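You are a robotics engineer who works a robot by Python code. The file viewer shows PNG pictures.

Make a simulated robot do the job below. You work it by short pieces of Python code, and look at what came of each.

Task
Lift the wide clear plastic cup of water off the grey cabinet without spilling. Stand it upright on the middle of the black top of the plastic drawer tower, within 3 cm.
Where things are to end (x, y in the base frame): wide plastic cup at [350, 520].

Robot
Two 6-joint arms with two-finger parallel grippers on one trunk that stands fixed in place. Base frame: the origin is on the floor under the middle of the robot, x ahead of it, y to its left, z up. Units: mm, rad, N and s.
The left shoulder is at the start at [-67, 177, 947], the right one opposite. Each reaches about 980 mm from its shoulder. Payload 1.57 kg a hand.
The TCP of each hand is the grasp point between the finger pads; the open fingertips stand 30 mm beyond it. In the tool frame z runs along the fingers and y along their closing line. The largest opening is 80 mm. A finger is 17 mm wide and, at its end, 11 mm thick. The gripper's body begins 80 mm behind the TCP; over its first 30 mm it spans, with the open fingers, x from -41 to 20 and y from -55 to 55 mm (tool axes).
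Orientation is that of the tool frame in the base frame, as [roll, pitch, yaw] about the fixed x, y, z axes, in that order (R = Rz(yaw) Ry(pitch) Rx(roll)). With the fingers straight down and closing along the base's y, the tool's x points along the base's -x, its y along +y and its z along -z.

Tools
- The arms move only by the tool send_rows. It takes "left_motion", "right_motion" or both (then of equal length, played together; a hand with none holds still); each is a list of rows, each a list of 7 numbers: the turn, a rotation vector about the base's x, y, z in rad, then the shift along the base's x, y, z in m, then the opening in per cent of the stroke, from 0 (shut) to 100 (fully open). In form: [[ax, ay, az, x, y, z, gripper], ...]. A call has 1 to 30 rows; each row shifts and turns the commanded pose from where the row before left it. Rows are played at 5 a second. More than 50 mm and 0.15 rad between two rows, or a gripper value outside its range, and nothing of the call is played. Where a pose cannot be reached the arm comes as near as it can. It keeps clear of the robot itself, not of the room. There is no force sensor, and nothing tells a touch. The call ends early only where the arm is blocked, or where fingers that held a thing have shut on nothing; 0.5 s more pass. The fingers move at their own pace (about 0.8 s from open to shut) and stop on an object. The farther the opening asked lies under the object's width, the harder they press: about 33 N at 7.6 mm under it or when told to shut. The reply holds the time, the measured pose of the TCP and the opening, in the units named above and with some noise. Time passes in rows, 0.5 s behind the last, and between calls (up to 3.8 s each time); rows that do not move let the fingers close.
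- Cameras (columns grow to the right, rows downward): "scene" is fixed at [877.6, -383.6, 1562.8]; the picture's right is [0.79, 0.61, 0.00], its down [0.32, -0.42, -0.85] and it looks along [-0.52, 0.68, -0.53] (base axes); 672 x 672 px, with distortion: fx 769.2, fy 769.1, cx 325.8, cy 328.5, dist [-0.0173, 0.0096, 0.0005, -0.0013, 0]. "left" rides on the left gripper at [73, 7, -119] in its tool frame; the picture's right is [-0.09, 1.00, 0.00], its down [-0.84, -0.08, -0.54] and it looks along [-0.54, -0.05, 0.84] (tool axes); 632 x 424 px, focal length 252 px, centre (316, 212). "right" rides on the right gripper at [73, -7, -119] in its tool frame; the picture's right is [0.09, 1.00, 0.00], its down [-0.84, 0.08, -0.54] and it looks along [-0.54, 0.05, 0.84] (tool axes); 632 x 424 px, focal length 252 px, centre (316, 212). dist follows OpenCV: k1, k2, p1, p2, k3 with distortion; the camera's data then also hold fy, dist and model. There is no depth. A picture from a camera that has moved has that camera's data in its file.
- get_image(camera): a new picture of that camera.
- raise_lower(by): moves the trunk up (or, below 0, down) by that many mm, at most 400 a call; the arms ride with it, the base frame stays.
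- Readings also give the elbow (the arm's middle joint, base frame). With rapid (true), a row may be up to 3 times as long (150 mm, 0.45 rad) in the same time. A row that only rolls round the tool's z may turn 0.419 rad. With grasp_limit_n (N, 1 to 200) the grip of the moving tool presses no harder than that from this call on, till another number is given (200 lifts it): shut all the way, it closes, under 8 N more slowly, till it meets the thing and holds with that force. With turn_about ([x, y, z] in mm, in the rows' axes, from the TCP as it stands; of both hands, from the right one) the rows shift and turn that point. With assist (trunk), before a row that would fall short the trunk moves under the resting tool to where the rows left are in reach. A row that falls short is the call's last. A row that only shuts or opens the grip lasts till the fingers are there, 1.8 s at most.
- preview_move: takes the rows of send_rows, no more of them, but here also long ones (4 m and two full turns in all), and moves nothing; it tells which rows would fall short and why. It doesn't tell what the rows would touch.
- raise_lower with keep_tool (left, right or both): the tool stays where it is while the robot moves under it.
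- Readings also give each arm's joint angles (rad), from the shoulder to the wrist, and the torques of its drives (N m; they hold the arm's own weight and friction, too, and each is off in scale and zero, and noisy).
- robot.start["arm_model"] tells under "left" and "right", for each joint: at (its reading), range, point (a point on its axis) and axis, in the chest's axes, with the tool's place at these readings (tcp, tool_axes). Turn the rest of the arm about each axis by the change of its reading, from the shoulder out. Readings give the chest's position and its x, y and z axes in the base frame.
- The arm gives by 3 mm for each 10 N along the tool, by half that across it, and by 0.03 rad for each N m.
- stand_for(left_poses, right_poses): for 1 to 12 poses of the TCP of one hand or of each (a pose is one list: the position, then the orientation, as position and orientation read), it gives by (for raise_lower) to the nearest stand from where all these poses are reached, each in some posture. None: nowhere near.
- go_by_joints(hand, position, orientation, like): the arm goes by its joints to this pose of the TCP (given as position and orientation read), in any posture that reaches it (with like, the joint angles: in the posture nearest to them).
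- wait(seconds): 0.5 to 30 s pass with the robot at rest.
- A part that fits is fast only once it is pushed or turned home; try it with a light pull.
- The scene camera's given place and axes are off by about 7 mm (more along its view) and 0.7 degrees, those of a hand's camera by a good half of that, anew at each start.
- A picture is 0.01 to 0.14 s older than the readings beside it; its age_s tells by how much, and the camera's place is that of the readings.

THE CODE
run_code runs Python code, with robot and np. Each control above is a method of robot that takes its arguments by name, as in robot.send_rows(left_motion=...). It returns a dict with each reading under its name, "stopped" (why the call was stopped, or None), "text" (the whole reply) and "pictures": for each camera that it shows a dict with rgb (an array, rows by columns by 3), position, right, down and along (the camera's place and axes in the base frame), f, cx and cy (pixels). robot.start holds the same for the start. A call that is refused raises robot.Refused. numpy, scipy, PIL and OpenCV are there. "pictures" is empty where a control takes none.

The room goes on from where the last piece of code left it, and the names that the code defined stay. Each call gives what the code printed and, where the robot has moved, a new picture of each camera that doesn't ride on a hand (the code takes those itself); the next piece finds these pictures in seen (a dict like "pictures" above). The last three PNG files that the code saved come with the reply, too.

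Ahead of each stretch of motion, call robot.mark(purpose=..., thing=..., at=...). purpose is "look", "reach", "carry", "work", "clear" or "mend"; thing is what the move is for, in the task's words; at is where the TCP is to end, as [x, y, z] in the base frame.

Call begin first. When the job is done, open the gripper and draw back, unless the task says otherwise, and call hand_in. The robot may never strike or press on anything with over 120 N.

Request:
begin()

```text
The code runs in /workdir/runs/start0.
clock: 0.0
left_position: [180.1, 177.0, 1180.3]
left_orientation: [-3.141, 0.001, 3.142]
left_finger_gap: 80.0
left_joint angles: [0.0, -0.553, 0.0, 0.901, 0.0, 1.4, 0.0]
left_joint torques: [0.09, -0.81, 0.22, -11.89, 0.01, 0.07, 0.03]
left_elbow: [-195.8, 176.2, 1266.9]
right_position: [483.2, -176.9, 1180.1]
right_orientation: [-3.141, 0.001, -3.14]
right_finger_gap: 80.0
right_joint angles: [0.0, 0.445, 0.0, 0.757, 0.0, 1.4, 0.0]
right_joint torques: [-1.06, -13.23, -1.02, -10.95, -0.33, 0.19, -0.1]
right_elbow: [131.5, -174.9, 1228.7]
trunk travel left (down, up): [-232.0, 96.0]
chest position: [-97.3, 0.8, 952.9]
chest axes: [[0.9855, 0.0, -0.1694], [0.0, 1.0, 0.0], [0.1694, 0.0, 0.9855]]
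at 0 s; pictures: scene
```

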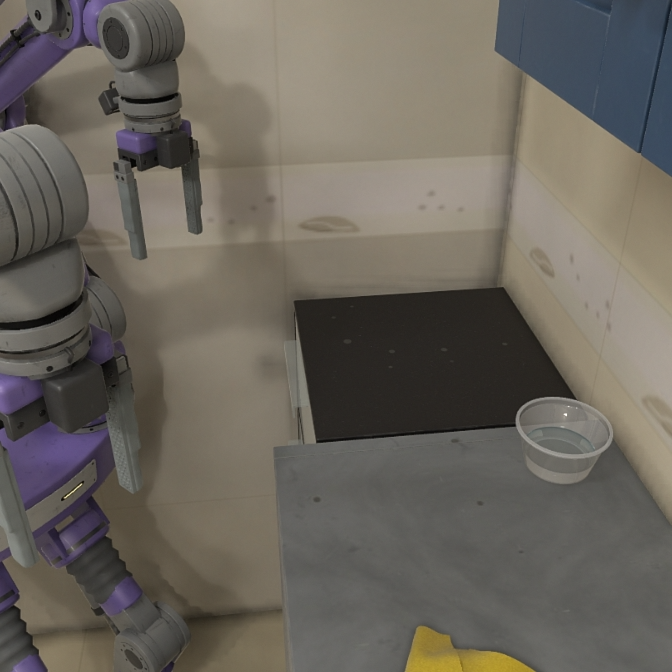

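```python
from PIL import Image
import json
print({k:v for k,v in robot.start.items() if k not in('pictures',)})
P={}
for c in ['scene','left','right']:
    r=robot.get_image(camera=c)
    p=r['pictures'][c]; P[c]=p
    print(c,{k:v for k,v in p.items() if k!='rgb'})
    im=Image.fromarray(p['rgb']); im.resize((im.width*2,im.height*2),Image.LANCZOS).save(c+'0.png')
```

```text
{'stopped': None, 'text': 'clock: 0.0\nleft_position: [180.1, 177.0, 1180.3]\nleft_orientation: [-3.141, 0.001, 3.142]\nleft_finger_gap: 80.0\nleft_joint angles: [0.0, -0.553, 0.0, 0.901, 0.0, 1.4, 0.0]\nleft_joint torques: [0.09, -0.81, 0.22, -11.89, 0.01, 0.07, 0.03]\nleft_elbow: [-195.8, 176.2, 1266.9]\nright_position: [483.2, -176.9, 1180.1]\nright_orientation: [-3.141, 0.001, -3.14]\nright_finger_gap: 80.0\nright_joint angles: [0.0, 0.445, 0.0, 0.757, 0.0, 1.4, 0.0]\nright_joint torques: [-1.06, -13.23, -1.02, -10.95, -0.33, 0.19, -0.1]\nright_elbow: [131.5, -174.9, 1228.7]\ntrunk travel left (down, up): [-232.0, 96.0]\nchest position: [-97.3, 0.8, 952.9]\nchest axes: [[0.9855, 0.0, -0.1694], [0.0, 1.0, 0.0], [0.1694, 0.0, 0.9855]]', 'clock': 0.0, 'left_position': [180.1, 177.0, 1180.3], 'left_orientation': [-3.141, 0.001, 3.142], 'left_finger_gap': 80.0, 'left_joint angles': [0.0, -0.553, 0.0, 0.901, 0.0, 1.4, 0.0], 'left_joint torques': [0.09, -0.81, 0.22, -11.89, 0.01, 0.07, 0.03], 'left_elbow': [-195.8, 176.2, 1266.9], 'right_position': [483.2, -176.9, 1180.1], 'right_orientation': [-3.141, 0.001, -3.14], 'right_finger_gap': 80.0, 'right_joint angles': [0.0, 0.445, 0.0, 0.757, 0.0, 1.4, 0.0], 'right_joint torques': [-1.06, -13.23, -1.02, -10.95, -0.33, 0.19, -0.1], 'right_elbow': [131.5, -174.9, 1228.7], 'trunk travel left (down, up)': [-232.0, 96.0], 'chest position': [-97.3, 0.8, 952.9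], 'chest axes': [[0.9855, 0.0, -0.1694], [0.0, 1.0, 0.0], [0.1694, 0.0, 0.9855]], 'arm_model': {'left': {'at': [0.0, -0.55414, 0.0, 0.90059, 0.0, 1.40063, 0.0], 'range': [[-2.25147, 2.25147], [-0.90757, 1.46608], [0.0, 0.0], [0.48869, 2.9147], [-2.86234, 2.86234], [-2.00713, 2.00713], [-3.00197, 3.00197]], 'point': [[30.0, 176.6, -161.9], [30.0, 176.6, 0.0], [-24.2, 176.6, 87.6], [-150.6, 176.6, 291.8], [97.7, 176.6, 488.6], [197.7, 176.6, 488.6], [208.7, 176.6, 424.6]], 'axis': [[0.0, 0.0, 1.0], [0.0, 0.0, 0.0], [0.0, 0.0, 0.0], [0.0, 0.0, 0.0], [-1.0, 0.0, 0.0], [0.0, 1.0, 0.0001], [-0.1694, -0.0001, 0.9856]], 'slides': [False, False, False, False, False, False, False], 'tcp': [235.0, 176.6, 271.8], 'tool_axes': [[-0.9856, 0.0001, -0.1694], [0.0, 1.0, 0.0001], [0.1694, 0.0001, -0.9856]]}, 'right': {'at': [0.0, 0.44576, 0.0, 0.75765, -0.00017, 1.40045, 0.0], 'range': [[-2.25147, 2.25147], [-0.90757, 1.46608], [0.0, 0.0], [0.48869, 2.9147], [-2.86234, 2.86234], [-2.00713, 2.00713], [-3.00197, 3.00197]], 'point': [[30.0, -176.6, -161.9], [30.0, -176.6, 0.0], [74.4, -176.6, 92.9], [178.0, -176.6, 309.7], [395.7, -176.6, 539.8], [495.7, -176.6, 539.8], [506.7, -176.6, 475.8]], 'axis': [[0.0, 0.0, -1.0], [0.0, 0.0, 0.0], [0.0, 0.0, 0.0], [0.0, 0.0, 0.0], [1.0, 0.0, 0.0], [0.0, 1.0, -0.0001], [0.1695, -0.0001, -0.9855]], 'slides': [False, False, False, False, False, False, False], 'tcp': [532.9, -176.6, 323.0], 'tool_axes': [[-0.9855, 0.0, -0.1695], [0.0, 1.0, -0.0001], [0.1695, -0.0001, -0.9855]]}}}
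scene {'position': array([ 877.6, -383.6, 1562.8]), 'right': array([0.7949, 0.6067, 0.    ]), 'down': array([ 0.3196, -0.4187, -0.85  ]), 'along': array([-0.5157,  0.6757, -0.5267]), 'f': 769.2, 'cx': 325.8, 'cy': 328.5, 'fy': 769.1, 'dist': array([-0.0173,  0.0096,  0.0005, -0.0013,  0.    ]), 'model': 'radial', 'age_s': 0.049}
left {'position': array([ 108.3,  183.8, 1298.6]), 'right': array([ 9.170e-02,  9.957e-01, -6.000e-04]), 'down': array([ 0.8374, -0.0768,  0.5411]), 'along': array([ 0.5388, -0.0502, -0.841 ]), 'f': 252.3, 'cx': 316.0, 'cy': 212.0, 'age_s': 0.034}
right {'position': array([ 409. , -182.3, 1301.5]), 'right': array([-9.210e-02,  9.957e-01,  3.000e-04]), 'down': array([0.8364, 0.0772, 0.5427]), 'along': array([ 0.5404,  0.0502, -0.8399]), 'f': 252.3, 'cx': 316.0, 'cy': 212.0, 'age_s': 0.039}
at 0 s; pictures: scene0.png, left0.png, right0.png
```

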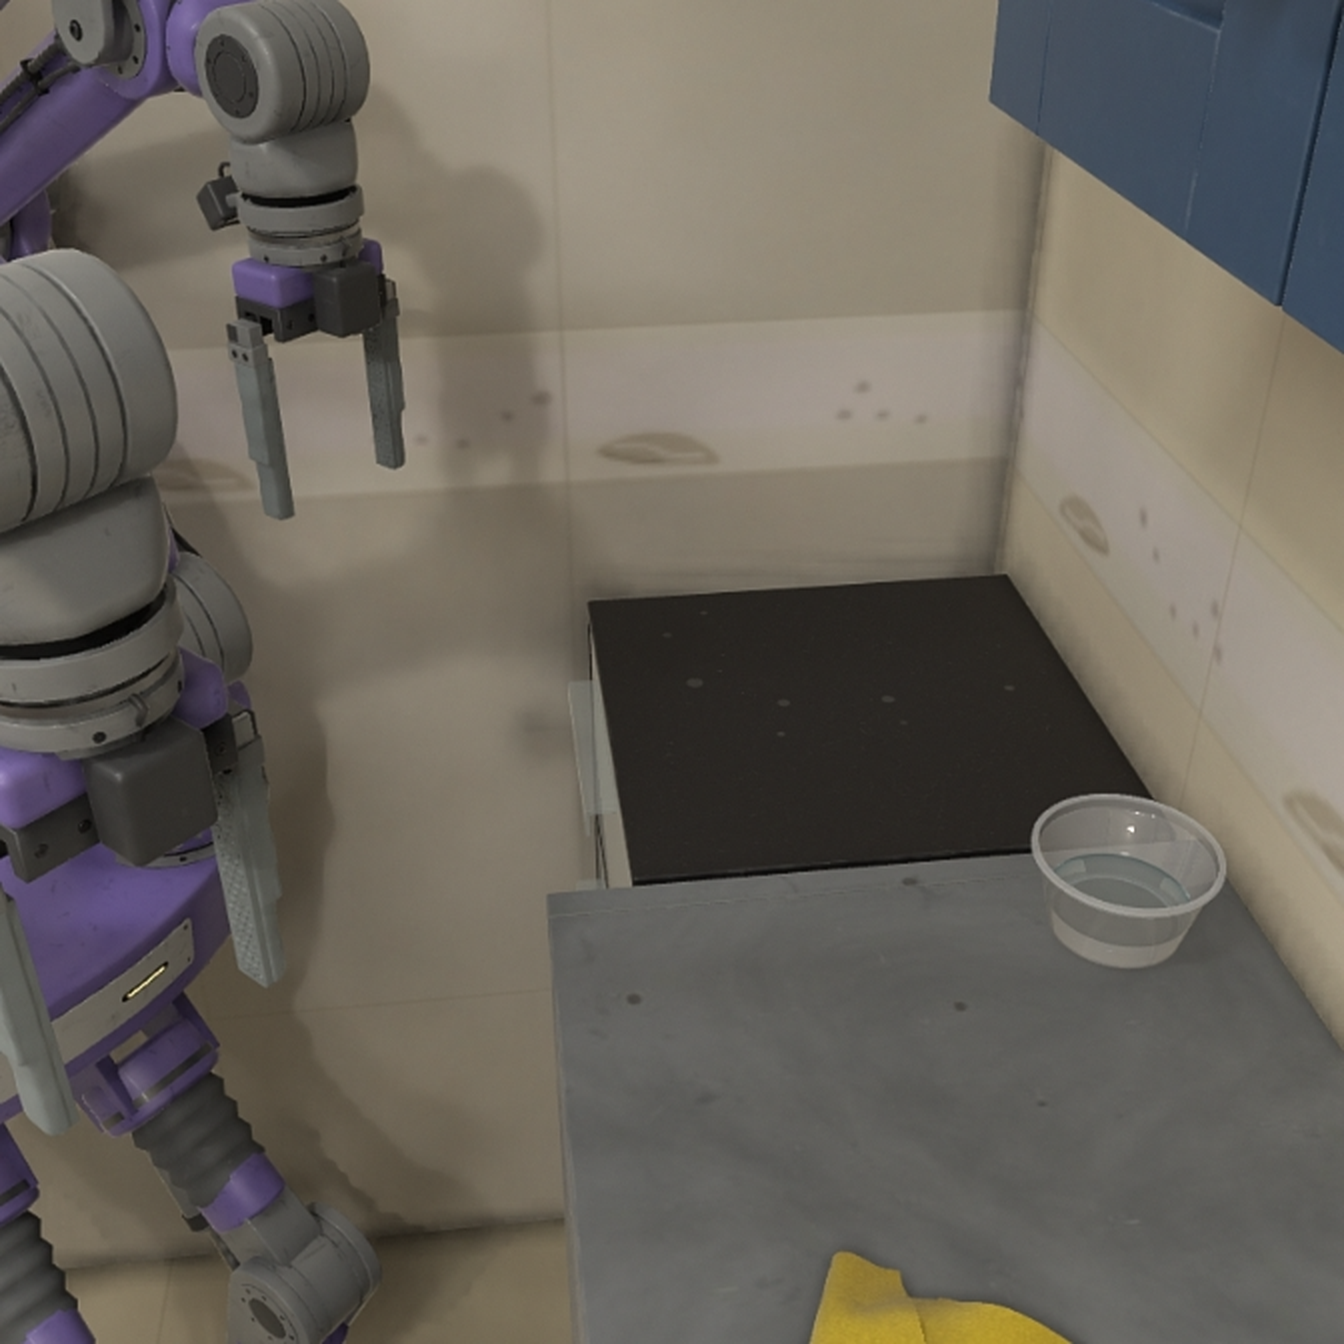

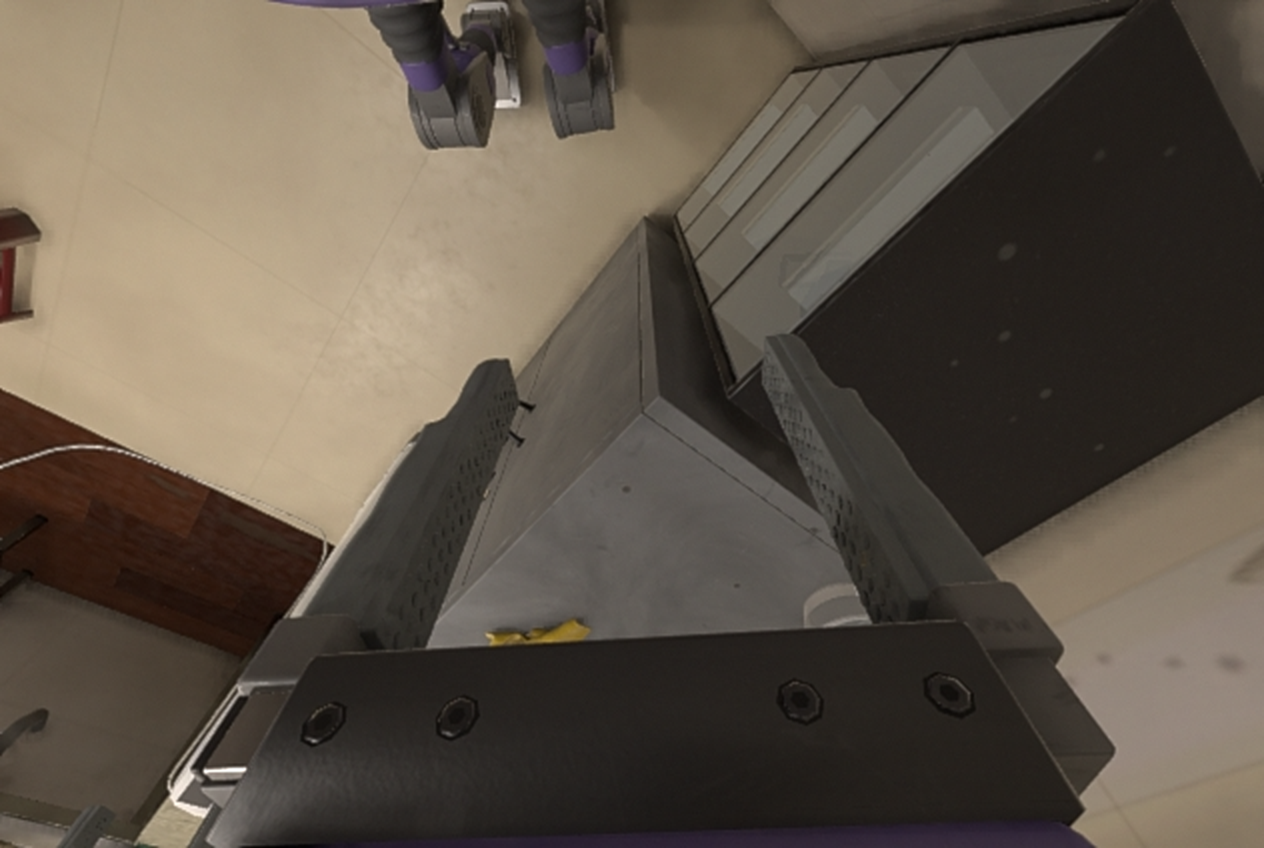

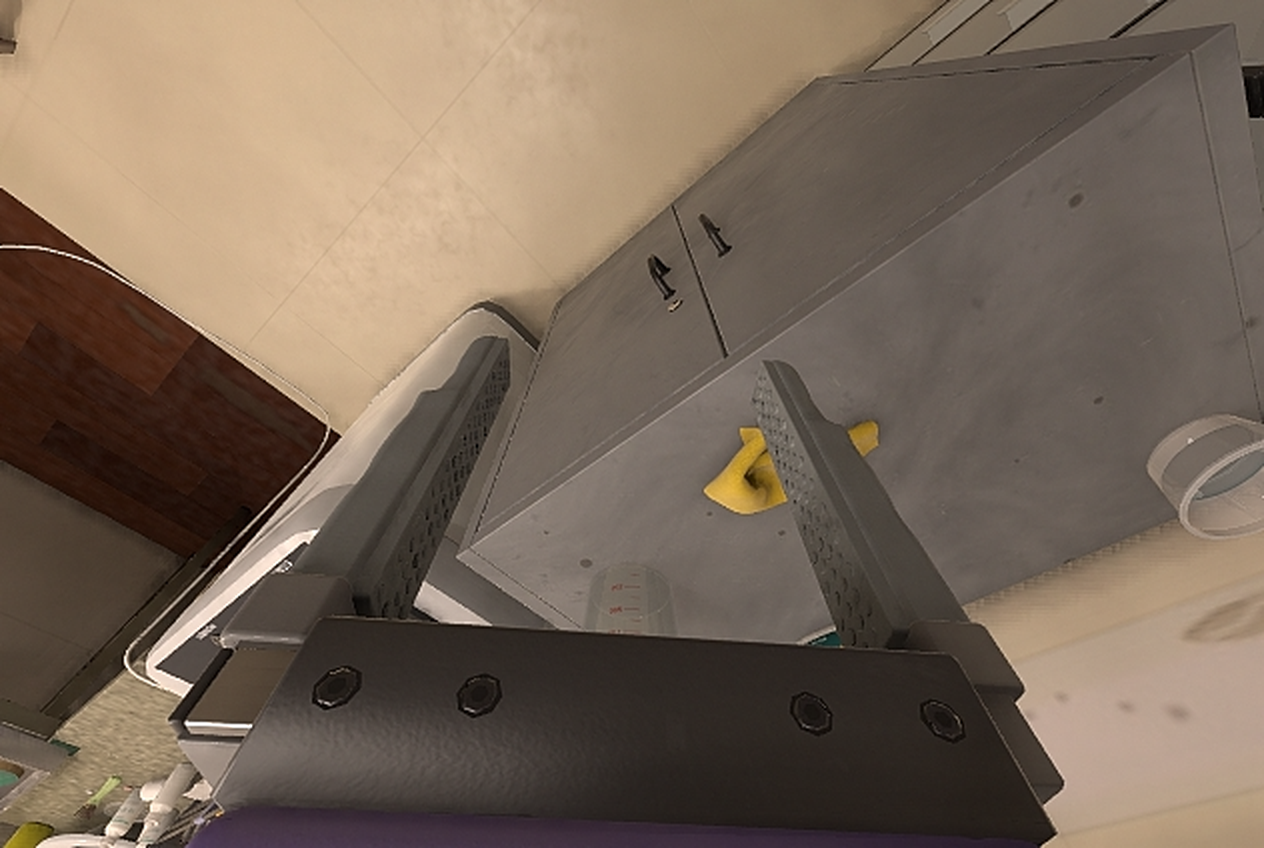

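```python
import cv2
def ray(p,u,v):
    if 'dist' in p:
        K=np.array([[p['f'],0,p['cx']],[0,p['fy'],p['cy']],[0,0,1]])
        x,y=cv2.undistortPoints(np.array([[[u,v]]],float),K,np.array(p['dist']))[0,0]
    else: x,y=(u-p['cx'])/p['f'],(v-p['cy'])/p['f']
    d=x*p['right']+y*p['down']+p['along']
    return np.array(p['position']),d/np.linalg.norm(d)
def proj(p,X):
    X=np.atleast_2d(X)-p['position']
    c=np.stack([X@p['right'],X@p['down'],X@p['along']],1)
    if 'dist' in p:
        K=np.array([[p['f'],0,p['cx']],[0,p['fy'],p['cy']],[0,0,1]])
        return cv2.projectPoints(c,np.zeros(3),np.zeros(3),K,np.array(p['dist']))[0][:,0]
    return c[:,:2]/c[:,2:]*p['f']+[p['cx'],p['cy']]
def tri(rs):
    A=sum(np.eye(3)-np.outer(d,d) for o,d in rs); b=sum((np.eye(3)-np.outer(d,d))@o for o,d in rs)
    X=np.linalg.solve(A,b)
    return X.round(1),[round(np.linalg.norm(np.cross(X-o,d)),1) for o,d in rs]
def atz(p,u,v,z):
    o,d=ray(p,u,v); return o+d*(z-o[2])/d[2]
def R2(c,u,v): return ray(P[c],(u-.5)/2,(v-.5)/2)
for nm,l in dict(s1=[('scene',634,999),('left',626,489),('right',1076,201)],s2=[('scene',960,1006),('left',737,585),('right',1098,400)],
 s3=[('scene',909,881),('left',816,530),('right',1250,323)],corner=[('scene',547,894),('left',660,397),('right',1232,25)],
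 b1=[('scene',695,683),('left',1007,252)],b2=[('scene',783,703),('left',1005,336)],b3=[('scene',888,699),('left',1046,394)],b4=[('scene',1009,688),('left',1098,447)],b5=[('scene',667,635),('left',1099,155)],b6=[('scene',703,612),('left',1170,151)]).items():
    print(nm,tri([R2(*a) for a in l]))
def crop(p,box,s,name):
    im=Image.fromarray(p['rgb']).crop(box); im.resize((im.width*s,im.height*s),Image.BICUBIC).save(name)
crop(P['scene'],(500,380,630,500),8,'a.png')
crop(P['right'],(552,190,632,290),10,'b.png')
crop(P['left'],(380,270,460,330),10,'c.png')
```

```text
s1 (array([447.2, 151. , 894.4]), [np.float64(6.9), np.float64(5.5), np.float64(5.2)])
s2 (array([608.8, 268.5, 893.2]), [np.float64(5.0), np.float64(4.8), np.float64(5.7)])
s3 (array([525.8, 353.5, 892.4]), [np.float64(5.2), np.float64(4.4), np.float64(6.1)])
corner (array([340.7, 192.5, 893.9]), [np.float64(7.8), np.float64(4.9), np.float64(5.8)])
b1 (array([247.5, 494. , 863.4]), [np.float64(6.2), np.float64(6.2)])
b2 (array([324.2, 512.9, 865. ]), [np.float64(4.9), np.float64(4.9)])
b3 (array([390.2, 570.6, 865.6]), [np.float64(4.1), np.float64(4.1)])
b4 (array([461.8, 647.9, 864.9]), [np.float64(3.7), np.float64(3.7)])
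b5 (array([179.5, 545.1, 860.5]), [np.float64(6.7), np.float64(6.7)])
b6 (array([181.3, 598.2, 860.3]), [np.float64(6.2), np.float64(6.2)])
at 0 s; pictures: a.png, b.png, c.png
```

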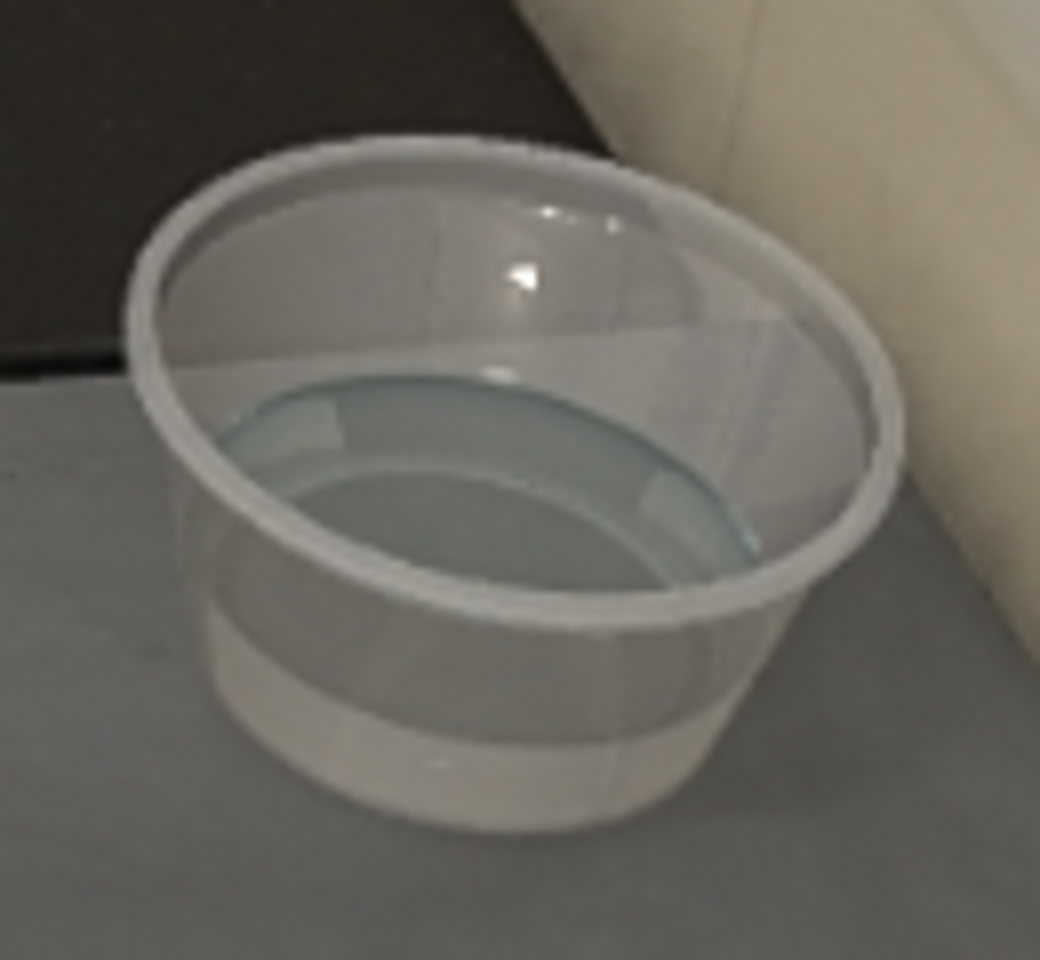

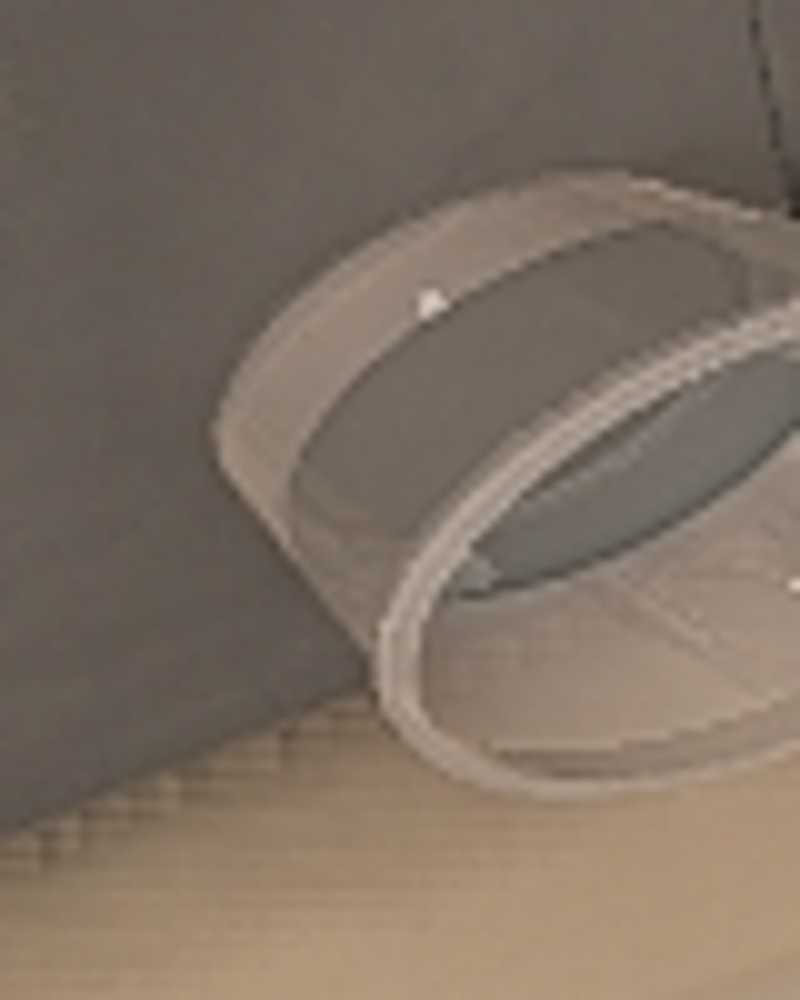

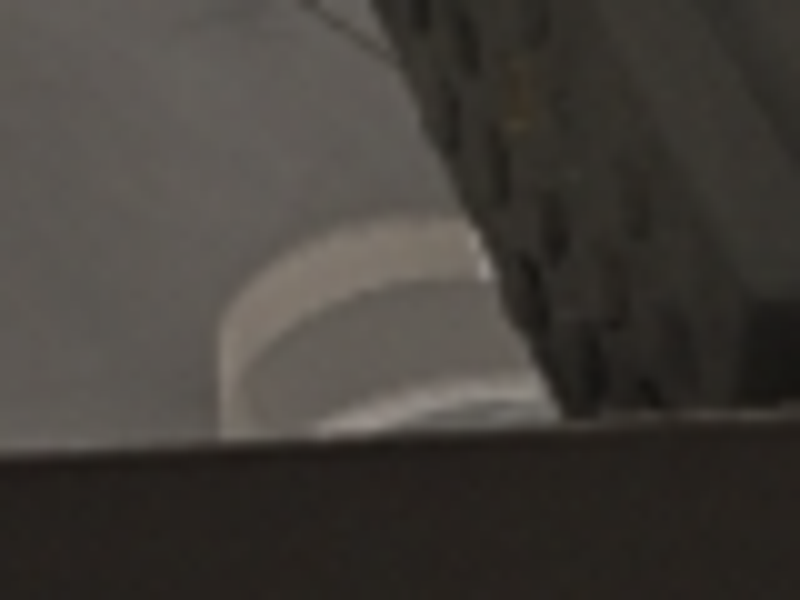

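```python
from scipy.optimize import least_squares
from scipy.spatial.transform import Rotation as Rot
def cp(pts,o,s): return [((u+.5)/s-.5+o[0],(v+.5)/s-.5+o[1]) for u,v in pts]
rim_s=cp([(125,320),(150,240),(230,172),(400,133),(600,158),(760,228),(870,330),(905,430),(880,520),(780,595),(620,630),(450,612),(300,555),(180,455)],(500,380),8)
base_s=cp([(222,695),(280,762),(380,812),(510,835),(620,818),(690,778)],(500,380),8)
wat_s=cp([(220,442),(280,398),(400,374),(550,395),(680,460),(755,545)],(500,380),8)
rim_r=cp([(375,670),(400,580),(470,485),(600,385),(780,300),(420,755),(500,792),(580,800),(700,788),(790,765)],(552,190),10)
base_r=cp([(215,430),(260,340),(350,258),(470,195),(580,170)],(552,190),10)
def cres(p,pts,c,z,r): return [np.linalg.norm(atz(p,u,v,z)[:2]-c)-r for u,v in pts]
for cam,rim,base in [('scene',rim_s,base_s),('right',rim_r,base_r)]:
    f=lambda x: cres(P[cam],rim,x[:2],x[2],x[3])+cres(P[cam],base,x[:2],893,x[4])
    s=least_squares(f,[650,380,960,55,40]); print(cam,s.x.round(1),np.abs(s.fun).max())
    if cam=='scene':
        c=s.x[:2]; s2=least_squares(lambda x:cres(P[cam],wat_s,c,x[0],x[1]),[920,45]); print('water',s2.x,s2.fun)
for nm,(u,v),z in [('bt',(588,602),863),('bt',(1008,574),863),('bt',(634,882),863),('bt',(1155,797),863),('cab',(1230,880),893),('cab',(1343,1048),893),('cab',(547,894),893),('cab',(580,1340),893)]:
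    print(nm,atz(P['scene'],u/2,v/2,z).round())
for X in [[180.1,177+45,1150.3],[180.1,177-45,1150.3],[483.2,-176.9+45,1150.1],[483.2,-176.9-45,1150.1]]: print(proj(P['scene'],X)*2)
crop(P['scene'],(100,150,220,270),8,'a.png')
crop(P['scene'],(0,420,160,580),6,'b.png')
```

```text
scene [657.4 396.2 952.7  60.6  41.2] 1.4852637255159422
water [915.99224998  44.41467356] [-0.704145   -0.57320057 -0.48835099  0.13640209  0.59367375  1.03562073]
right [649.6 406.6 952.3  65.   43.9] 2.160243485903017
bt [ 88. 555. 863.]
bt [370. 838. 863.]
bt [364. 269. 863.]
bt [616. 585. 863.]
cab [703. 486. 893.]
cab [810. 376. 893.]
cab [348. 197. 893.]
cab [574. -42. 893.]
[[359.88992402 460.82647181]]
[[250.01891051 510.58532244]]
[[233.0760859  967.53348832]]
[[  27.38200543 1111.85225144]]
at 0 s; pictures: a.png, b.png
```

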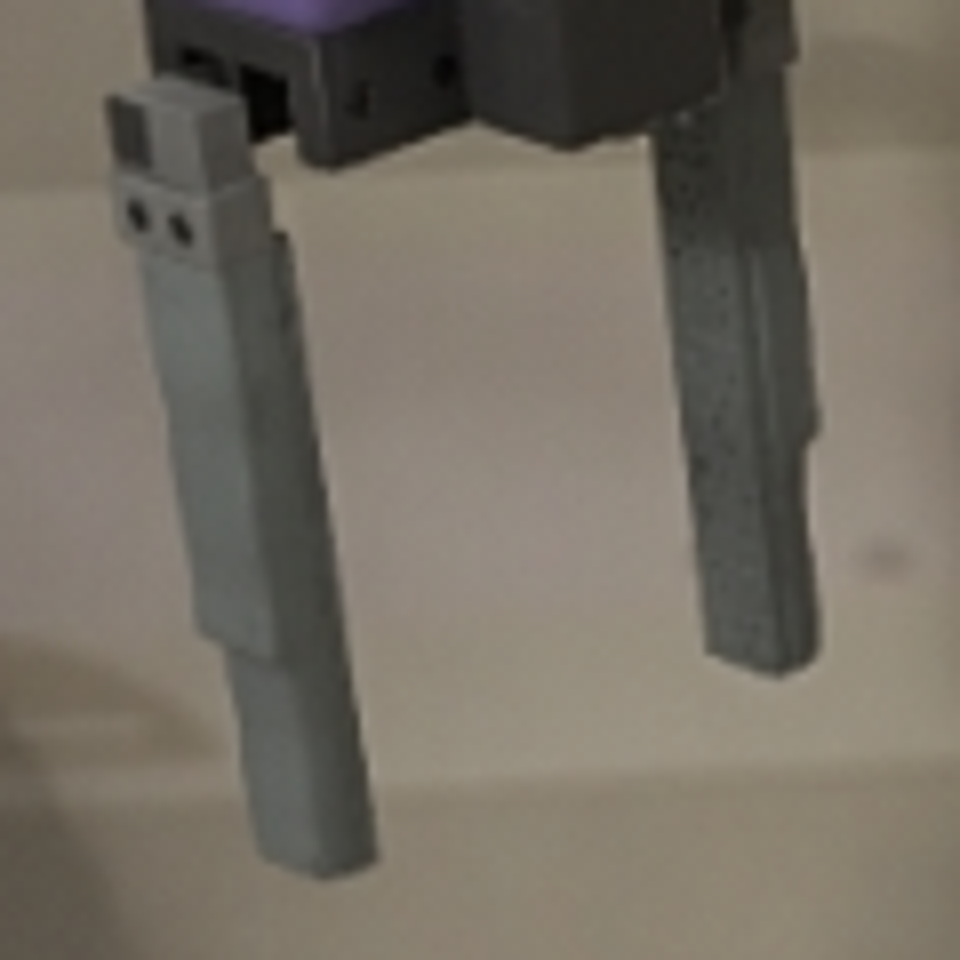

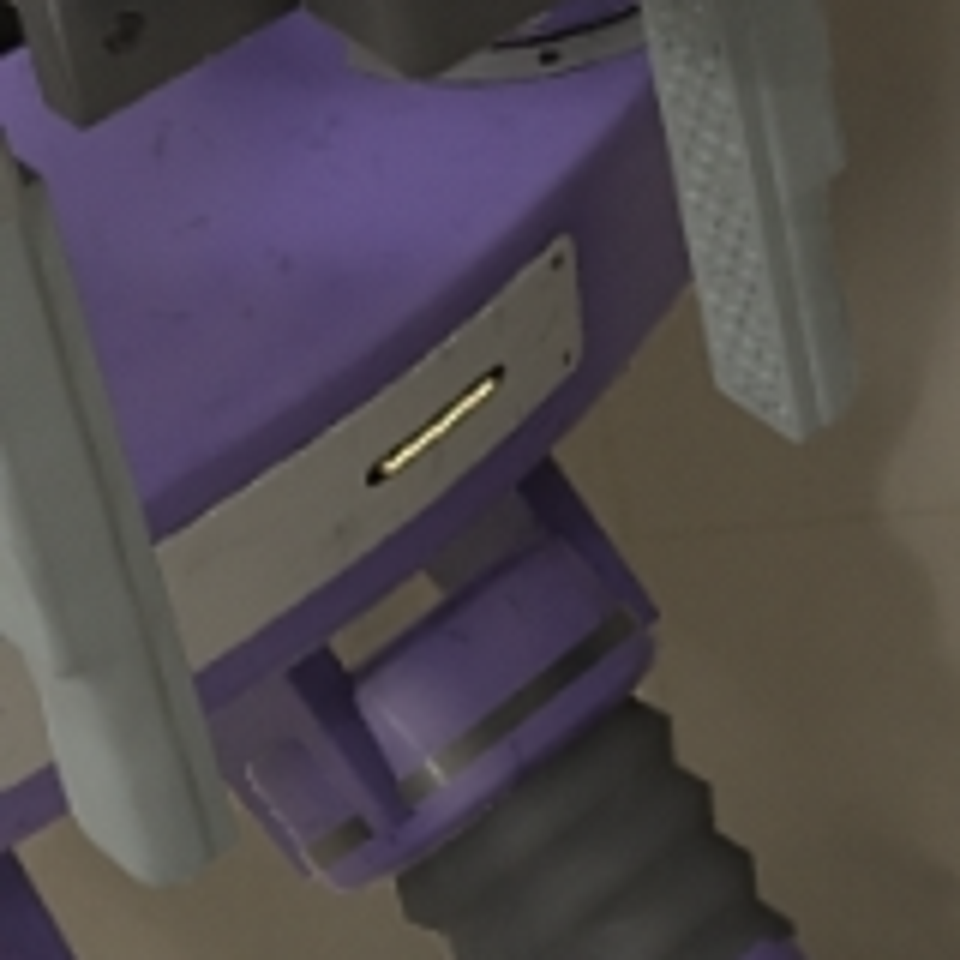

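```python
def crop2(p,box,s,g=1.0):
    a=(255*(p['rgb']/255.)**g).astype(np.uint8)
    im=Image.fromarray(a).crop(box); return im.resize((im.width*s,im.height*s),Image.BICUBIC)
crop2(P['left'],(220,150,430,260),6,.7).save('a.png')
crop2(P['right'],(220,150,430,260),6,.7).save('b.png')
```

```text
at 0 s; pictures: a.png, b.png
```

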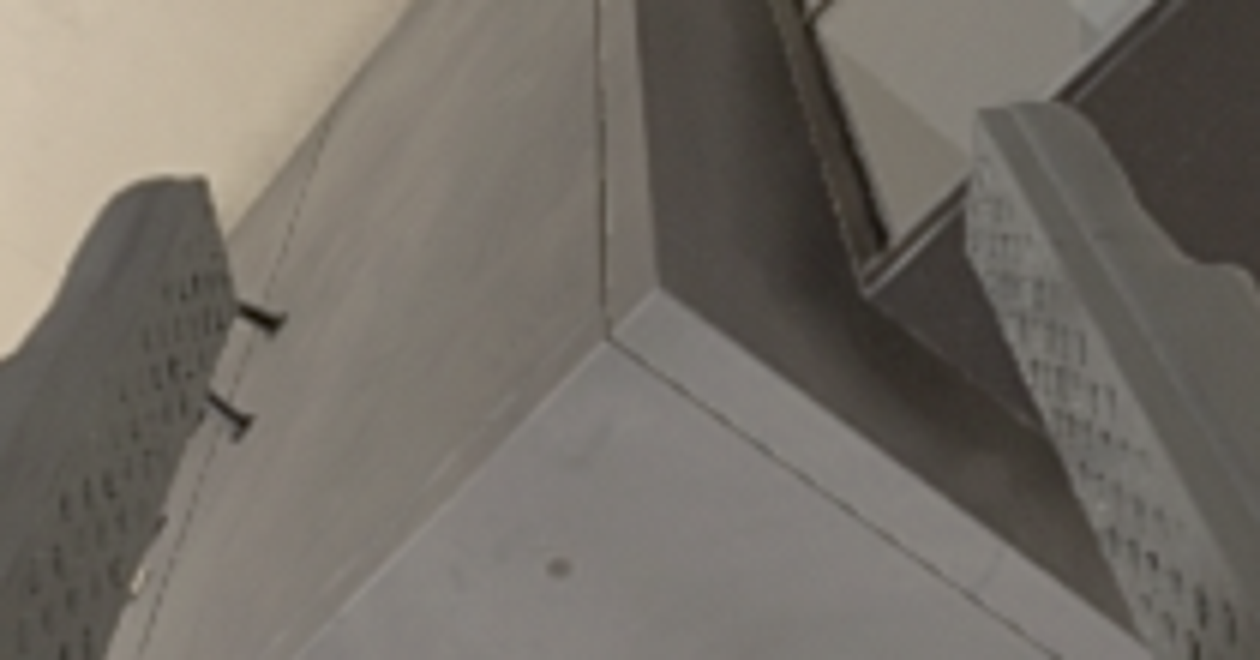

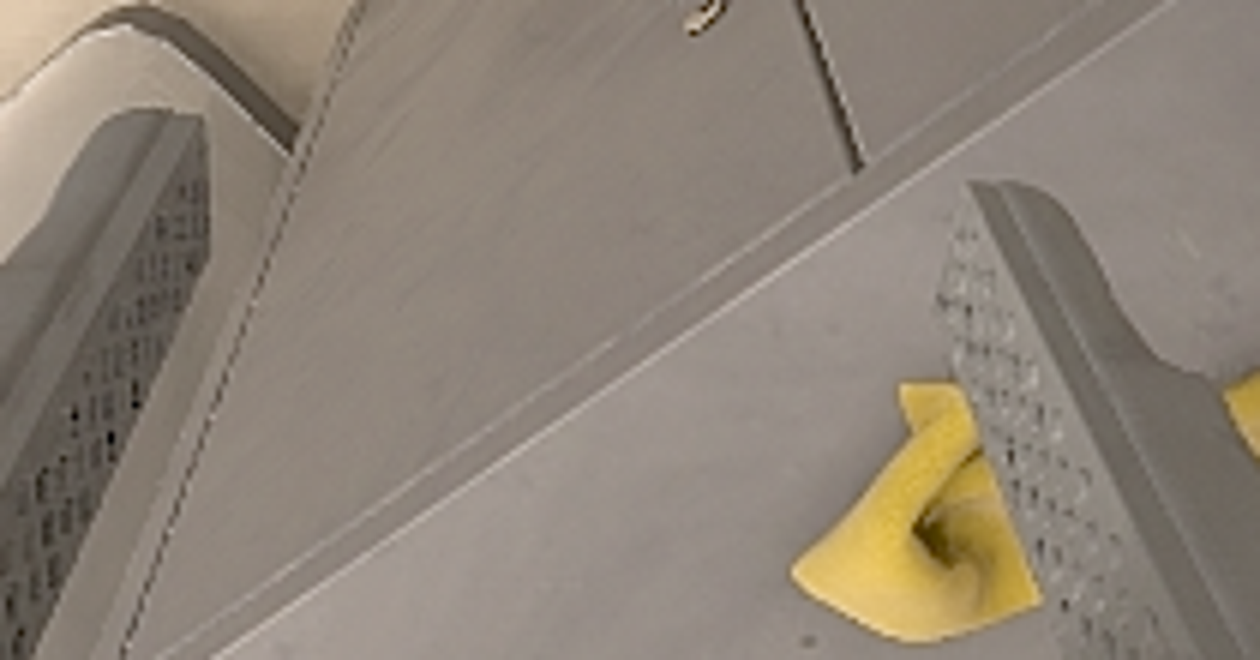

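```python
def adj(p,d):
    q=dict(p); M=np.stack([p['right'],p['down'],p['along']],1)
    U,_,Vt=np.linalg.svd(M); M=U@Vt
    q['position']=p['position']+M@d[3:6]
    M2=M@Rot.from_rotvec(d[:3]).as_matrix()
    q['right'],q['down'],q['along']=M2.T
    return q
def pose(r,h): return np.array(r[h+'_position']),Rot.from_euler('xyz',r[h+'_orientation']).as_matrix()
TL=pose(robot.start,'left'); TR=pose(robot.start,'right')
h2=lambda u,v:((u-.5)/2,(v-.5)/2)
fing=[('scene',TL,1,1,cp([(708,652)],(100,150),8)[0]),('scene',TL,-1,1,cp([(780,678)],(100,150),8)[0]),('scene',TL,-1,-1,cp([(379,860)],(100,150),8)[0]),
('scene',TR,1,1,cp([(718,392)],(0,420),6)[0]),('scene',TR,-1,1,cp([(800,443)],(0,420),6)[0]),('scene',TR,-1,-1,cp([(236,838)],(0,420),6)[0])]
for c,T,l in [('left',TL,[(1,-1,206,178),(1,1,976,110),(-1,1,967,255)]),('right',TR,[(1,-1,204,116),(-1,-1,210,260),(1,1,968,182),(-1,1,935,315)])]:
    for a,b,u,v in l: fing.append((c,T,a,b,cp([(u,v)],(220,150),6)[0]))
pts={'s1':('c',[('scene',h2(634,999)),('left',h2(626,489)),('right',h2(1076,201))]),
's2':('c',[('scene',h2(960,1006)),('left',h2(737,585)),('right',h2(1098,400))]),
's3':('c',[('scene',h2(909,881)),('left',h2(816,530)),('right',h2(1250,323))]),
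's4':('c',[('scene',h2(1042,1103)),('right',h2(1017,460))]),
'co':('c',[('scene',h2(547,894)),('left',h2(660,396)),('right',h2(1232,25))]),
'b1':('b',[('scene',h2(695,683)),('left',h2(1007,252))]),'b2':('b',[('scene',h2(783,703)),('left',h2(1005,336))]),
'b3':('b',[('scene',h2(888,699)),('left',h2(1046,394))]),'b4':('b',[('scene',h2(1009,688)),('left',h2(1098,447))]),
'b5':('b',[('scene',h2(667,635)),('left',h2(1099,155))]),'b6':('b',[('scene',h2(703,612)),('left',h2(1170,151))]),'b7':('b',[('scene',h2(781,734)),('left',h2(954,362))])}
names=list(pts)
cams=['scene','left','right']
def unpack(x):
    D={c:x[6*i:6*i+6]*np.array([1e-3]*3+[1]*3) for i,c in enumerate(cams)}
    return D,x[18],x[19],x[20:25],x[25],x[26:].reshape(-1,2)
def res(x):
    D,zc,zb,cup,hw,XY=unpack(x); Q={c:adj(P[c],D[c]) for c in cams}; r=[]
    for c in cams:
        k=1 if c=='scene' else .55
        r+=list(D[c][:3]/(0.010*k))+list(D[c][3:]/(6*k))
    for c,T,a,b,uv in fing: r+=list((proj(Q[c],T[0]+T[1]@[a*hw,b*40,30])[0]-uv)/1.0)
    r.append((hw-8.5)/.7)
    for n,xy in zip(names,XY):
        for c,uv in pts[n][1]: r+=list((proj(Q[c],[*xy,zc if pts[n][0]=='c' else zb])[0]-uv)/.5)
    for cam,rim,base,s in [('scene',rim_s,base_s,.7),('right',rim_r,base_r,1.5)]:
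        r+=list(np.array(cres(Q[cam],rim,cup[:2],cup[2],cup[3])+cres(Q[cam],base,cup[:2],zc,cup[4]))/s/1.5)
    return np.array(r)
x0=np.r_[np.zeros(18),893,863,655,400,953,60,41,8.5,np.array([atz(P['scene'],*pts[n][1][0][1],880)[:2] for n in names]).ravel()]
s=least_squares(res,x0); D,zc,zb,cup,hw,XY=unpack(s.x)
sd=np.sqrt(np.diag(np.linalg.inv(s.jac.T@s.jac)))
np.set_printoptions(suppress=True,precision=3)
print(D,zc,zb,cup,hw,sd[18:25],np.abs(s.fun).max(),s.cost)
Q={c:adj(P[c],D[c]) for c in cams}
for nm,(u,v),z in [('bt',(588,602),zb),('bt',(1008,574),zb),('bt',(634,882),zb),('bt',(1155,797),zb),('cab',(1230,880),zc),('cab',(1343,1048),zc),('cab',(547,894),zc),('cab',(580,1340),zc)]:
    print(nm,atz(Q['scene'],u/2,v/2,z).round())
print(least_squares(lambda x:cres(Q['scene'],wat_s,cup[:2],x[0],x[1]),[920,45]).x)
for z in (1250,1300,1350,1400,1450): print(z,[atz(Q['scene'],u/2,v/2,z).round() for u,v in [(990,99),(1343,350)]])
```

```text
{'scene': array([-0.001, -0.019, -0.002, -0.084, -1.985,  4.453]), 'left': array([ 0.003, -0.002,  0.001, -1.448, -2.12 ,  1.93 ]), 'right': array([ 0.007,  0.   , -0.003, -1.957, -1.834,  4.187])} 896.0214541866907 876.601642129002 [639.99  383.861 956.243  59.963  39.584] 8.234366497743054 [1.35  1.952 1.321 2.331 1.535 0.356 0.92 ] 1.9772518286429985 25.56704901616981
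bt [ 81. 522. 877.]
bt [355. 798. 877.]
bt [356. 247. 877.]
bt [599. 556. 877.]
cab [683. 473. 896.]
cab [791. 366. 896.]
cab [333. 185. 896.]
cab [563. -49. 896.]
[919.513  44.16 ]
1250 [array([ 200.,  975., 1250.]), array([ 666.,  511., 1250.])]
1300 [array([ 308.,  758., 1300.]), array([ 700.,  368., 1300.])]
1350 [array([ 416.,  541., 1350.]), array([ 733.,  226., 1350.])]
1400 [array([ 524.,  324., 1400.]), array([ 766.,   83., 1400.])]
1450 [array([ 632.,  107., 1450.]), array([ 800.,  -60., 1450.])]
at 0 s; pictures: none, as the robot has not moved
```

```python
Z=np.array([0,0,1.])
def gR(n,a):
    z=-(np.cos(a)*Z+np.sin(a)*n); y=-n*np.cos(a)+Z*np.sin(a); return np.stack([np.cross(y,z),y,z],1)
def eul(R): return list(Rot.from_matrix(R).as_euler('xyz'))
def rows_from(poses,p0,R0):
    out=[]
    for p,R,g in poses:
        out.append([*map(float,Rot.from_matrix(R@R0.T).as_rotvec()),*map(float,(p-p0)/1000),float(g)]); p0,R0=p,R
    return out
mj=lambda t:10*t**3-15*t**4+6*t**5
def slerp(R0,R1,s): return Rot.from_rotvec(s*Rot.from_matrix(R1@R0.T).as_rotvec()).as_matrix()@R0
def line(p0,R0,g0,p1,R1,g1,N): return [(p0+(p1-p0)*s,slerp(R0,R1,s),g0+(g1-g0)*s) for s in mj(np.arange(1,N+1)/N)]
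n=np.array([-1,-1,0])/2**.5
Rg=gR(n,np.radians(17))
pg=np.array([cup[0],cup[1],cup[2]+2])+56*n
ph=pg-Rg[:,2]*75
pp=pg+[350-cup[0],520-cup[1],zb-zc]
print(pg,ph,pp,eul(Rg))
print(robot.stand_for(left_poses=[[*map(float,p),*eul(Rg)] for p in (ph,pg,pg+50*Z,pp+60*Z,pp,pp+100*Z)])['text'])
print(robot.preview_move(left_motion=rows_from(line(*TL,100,ph,Rg,45,18)+[(pg,Rg,45),(pg+50*Z,Rg,45),(pp+60*Z,Rg,45),(pp,Rg,45),(pp+100*Z,Rg,45)],*TL))['text'])
```

```text
[600.392 344.263 958.243] [ 584.887  328.758 1029.966] [310.402 480.402 938.823] [np.float64(2.844886680750757), np.float64(0.0), np.float64(2.356194490192345)]
by: 0.0
every row is in reach
at 0 s; pictures: scene
```

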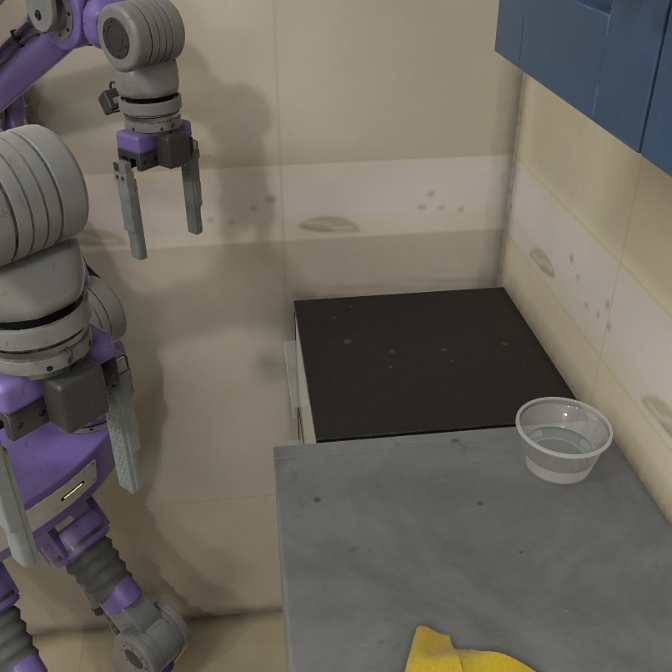

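```python
robot.mark(purpose='reach',thing='wide clear plastic cup of water',at=[float(v) for v in ph])
r=robot.send_rows(left_motion=rows_from(line(*TL,100,ph,Rg,45,19),*TL))
print(r['text']); cmd=(ph.copy(),Rg.copy())
r1=robot.get_image(camera='left'); L1=r1['pictures']['left']; T1=pose(r,'left')
def circ(c,z,r,N=72):
    t=np.linspace(0,2*np.pi,N,endpoint=False); return np.stack([c[0]+r*np.cos(t),c[1]+r*np.sin(t),z+0*t],1)
from PIL import ImageDraw
def overlay(p,box,s,sets,g=.8):
    im=crop2(p,box,s,g); d=ImageDraw.Draw(im)
    for X in sets:
        for u,v in proj(p,X):
            u=(u+.5-box[0])*s; v=(v+.5-box[1])*s; d.ellipse([u-1,v-1,u+1,v+1],fill='red')
    return im
q=adj(L1,D['left'])
overlay(q,(0,0,632,424),2,[circ(cup,cup[2],cup[3]),circ(cup,zc,cup[4])]).save('a.png')
crop2(q,(270,60,470,260),6,.8).save('b.png')
```

```text
clock: 4.2
left_position: [584.5, 328.9, 1030.2]
left_orientation: [2.843, 0.003, 2.355]
left_finger_gap: 37.1
left_joint angles: [0.192, 0.461, 0.0, 1.304, -0.147, 1.157, -0.93]
left_joint torques: [0.15, -15.29, 0.37, -13.57, -0.38, -0.14, 0.09]
left_elbow: [135.5, 203.6, 1225.6]
right_position: [483.1, -176.9, 1180.1]
right_orientation: [-3.141, 0.001, -3.14]
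right_finger_gap: 80.0
right_joint angles: [0.0, 0.445, 0.0, 0.757, 0.0, 1.4, 0.0]
right_joint torques: [-1.01, -12.98, -1.05, -11.19, -0.33, 0.17, -0.09]
right_elbow: [133.5, -176.9, 1227.5]
left joints allow a turn about the tool's z of: [2.094, -3.84]
trunk travel left (down, up): [-232.0, 96.0]
chest position: [-97.2, 0.7, 952.8]
chest axes: [[0.9856, 0.0, -0.1694], [0.0, 1.0, 0.0], [0.1694, 0.0, 0.9856]]
at 4 s; pictures: scene, a.png, b.png
```

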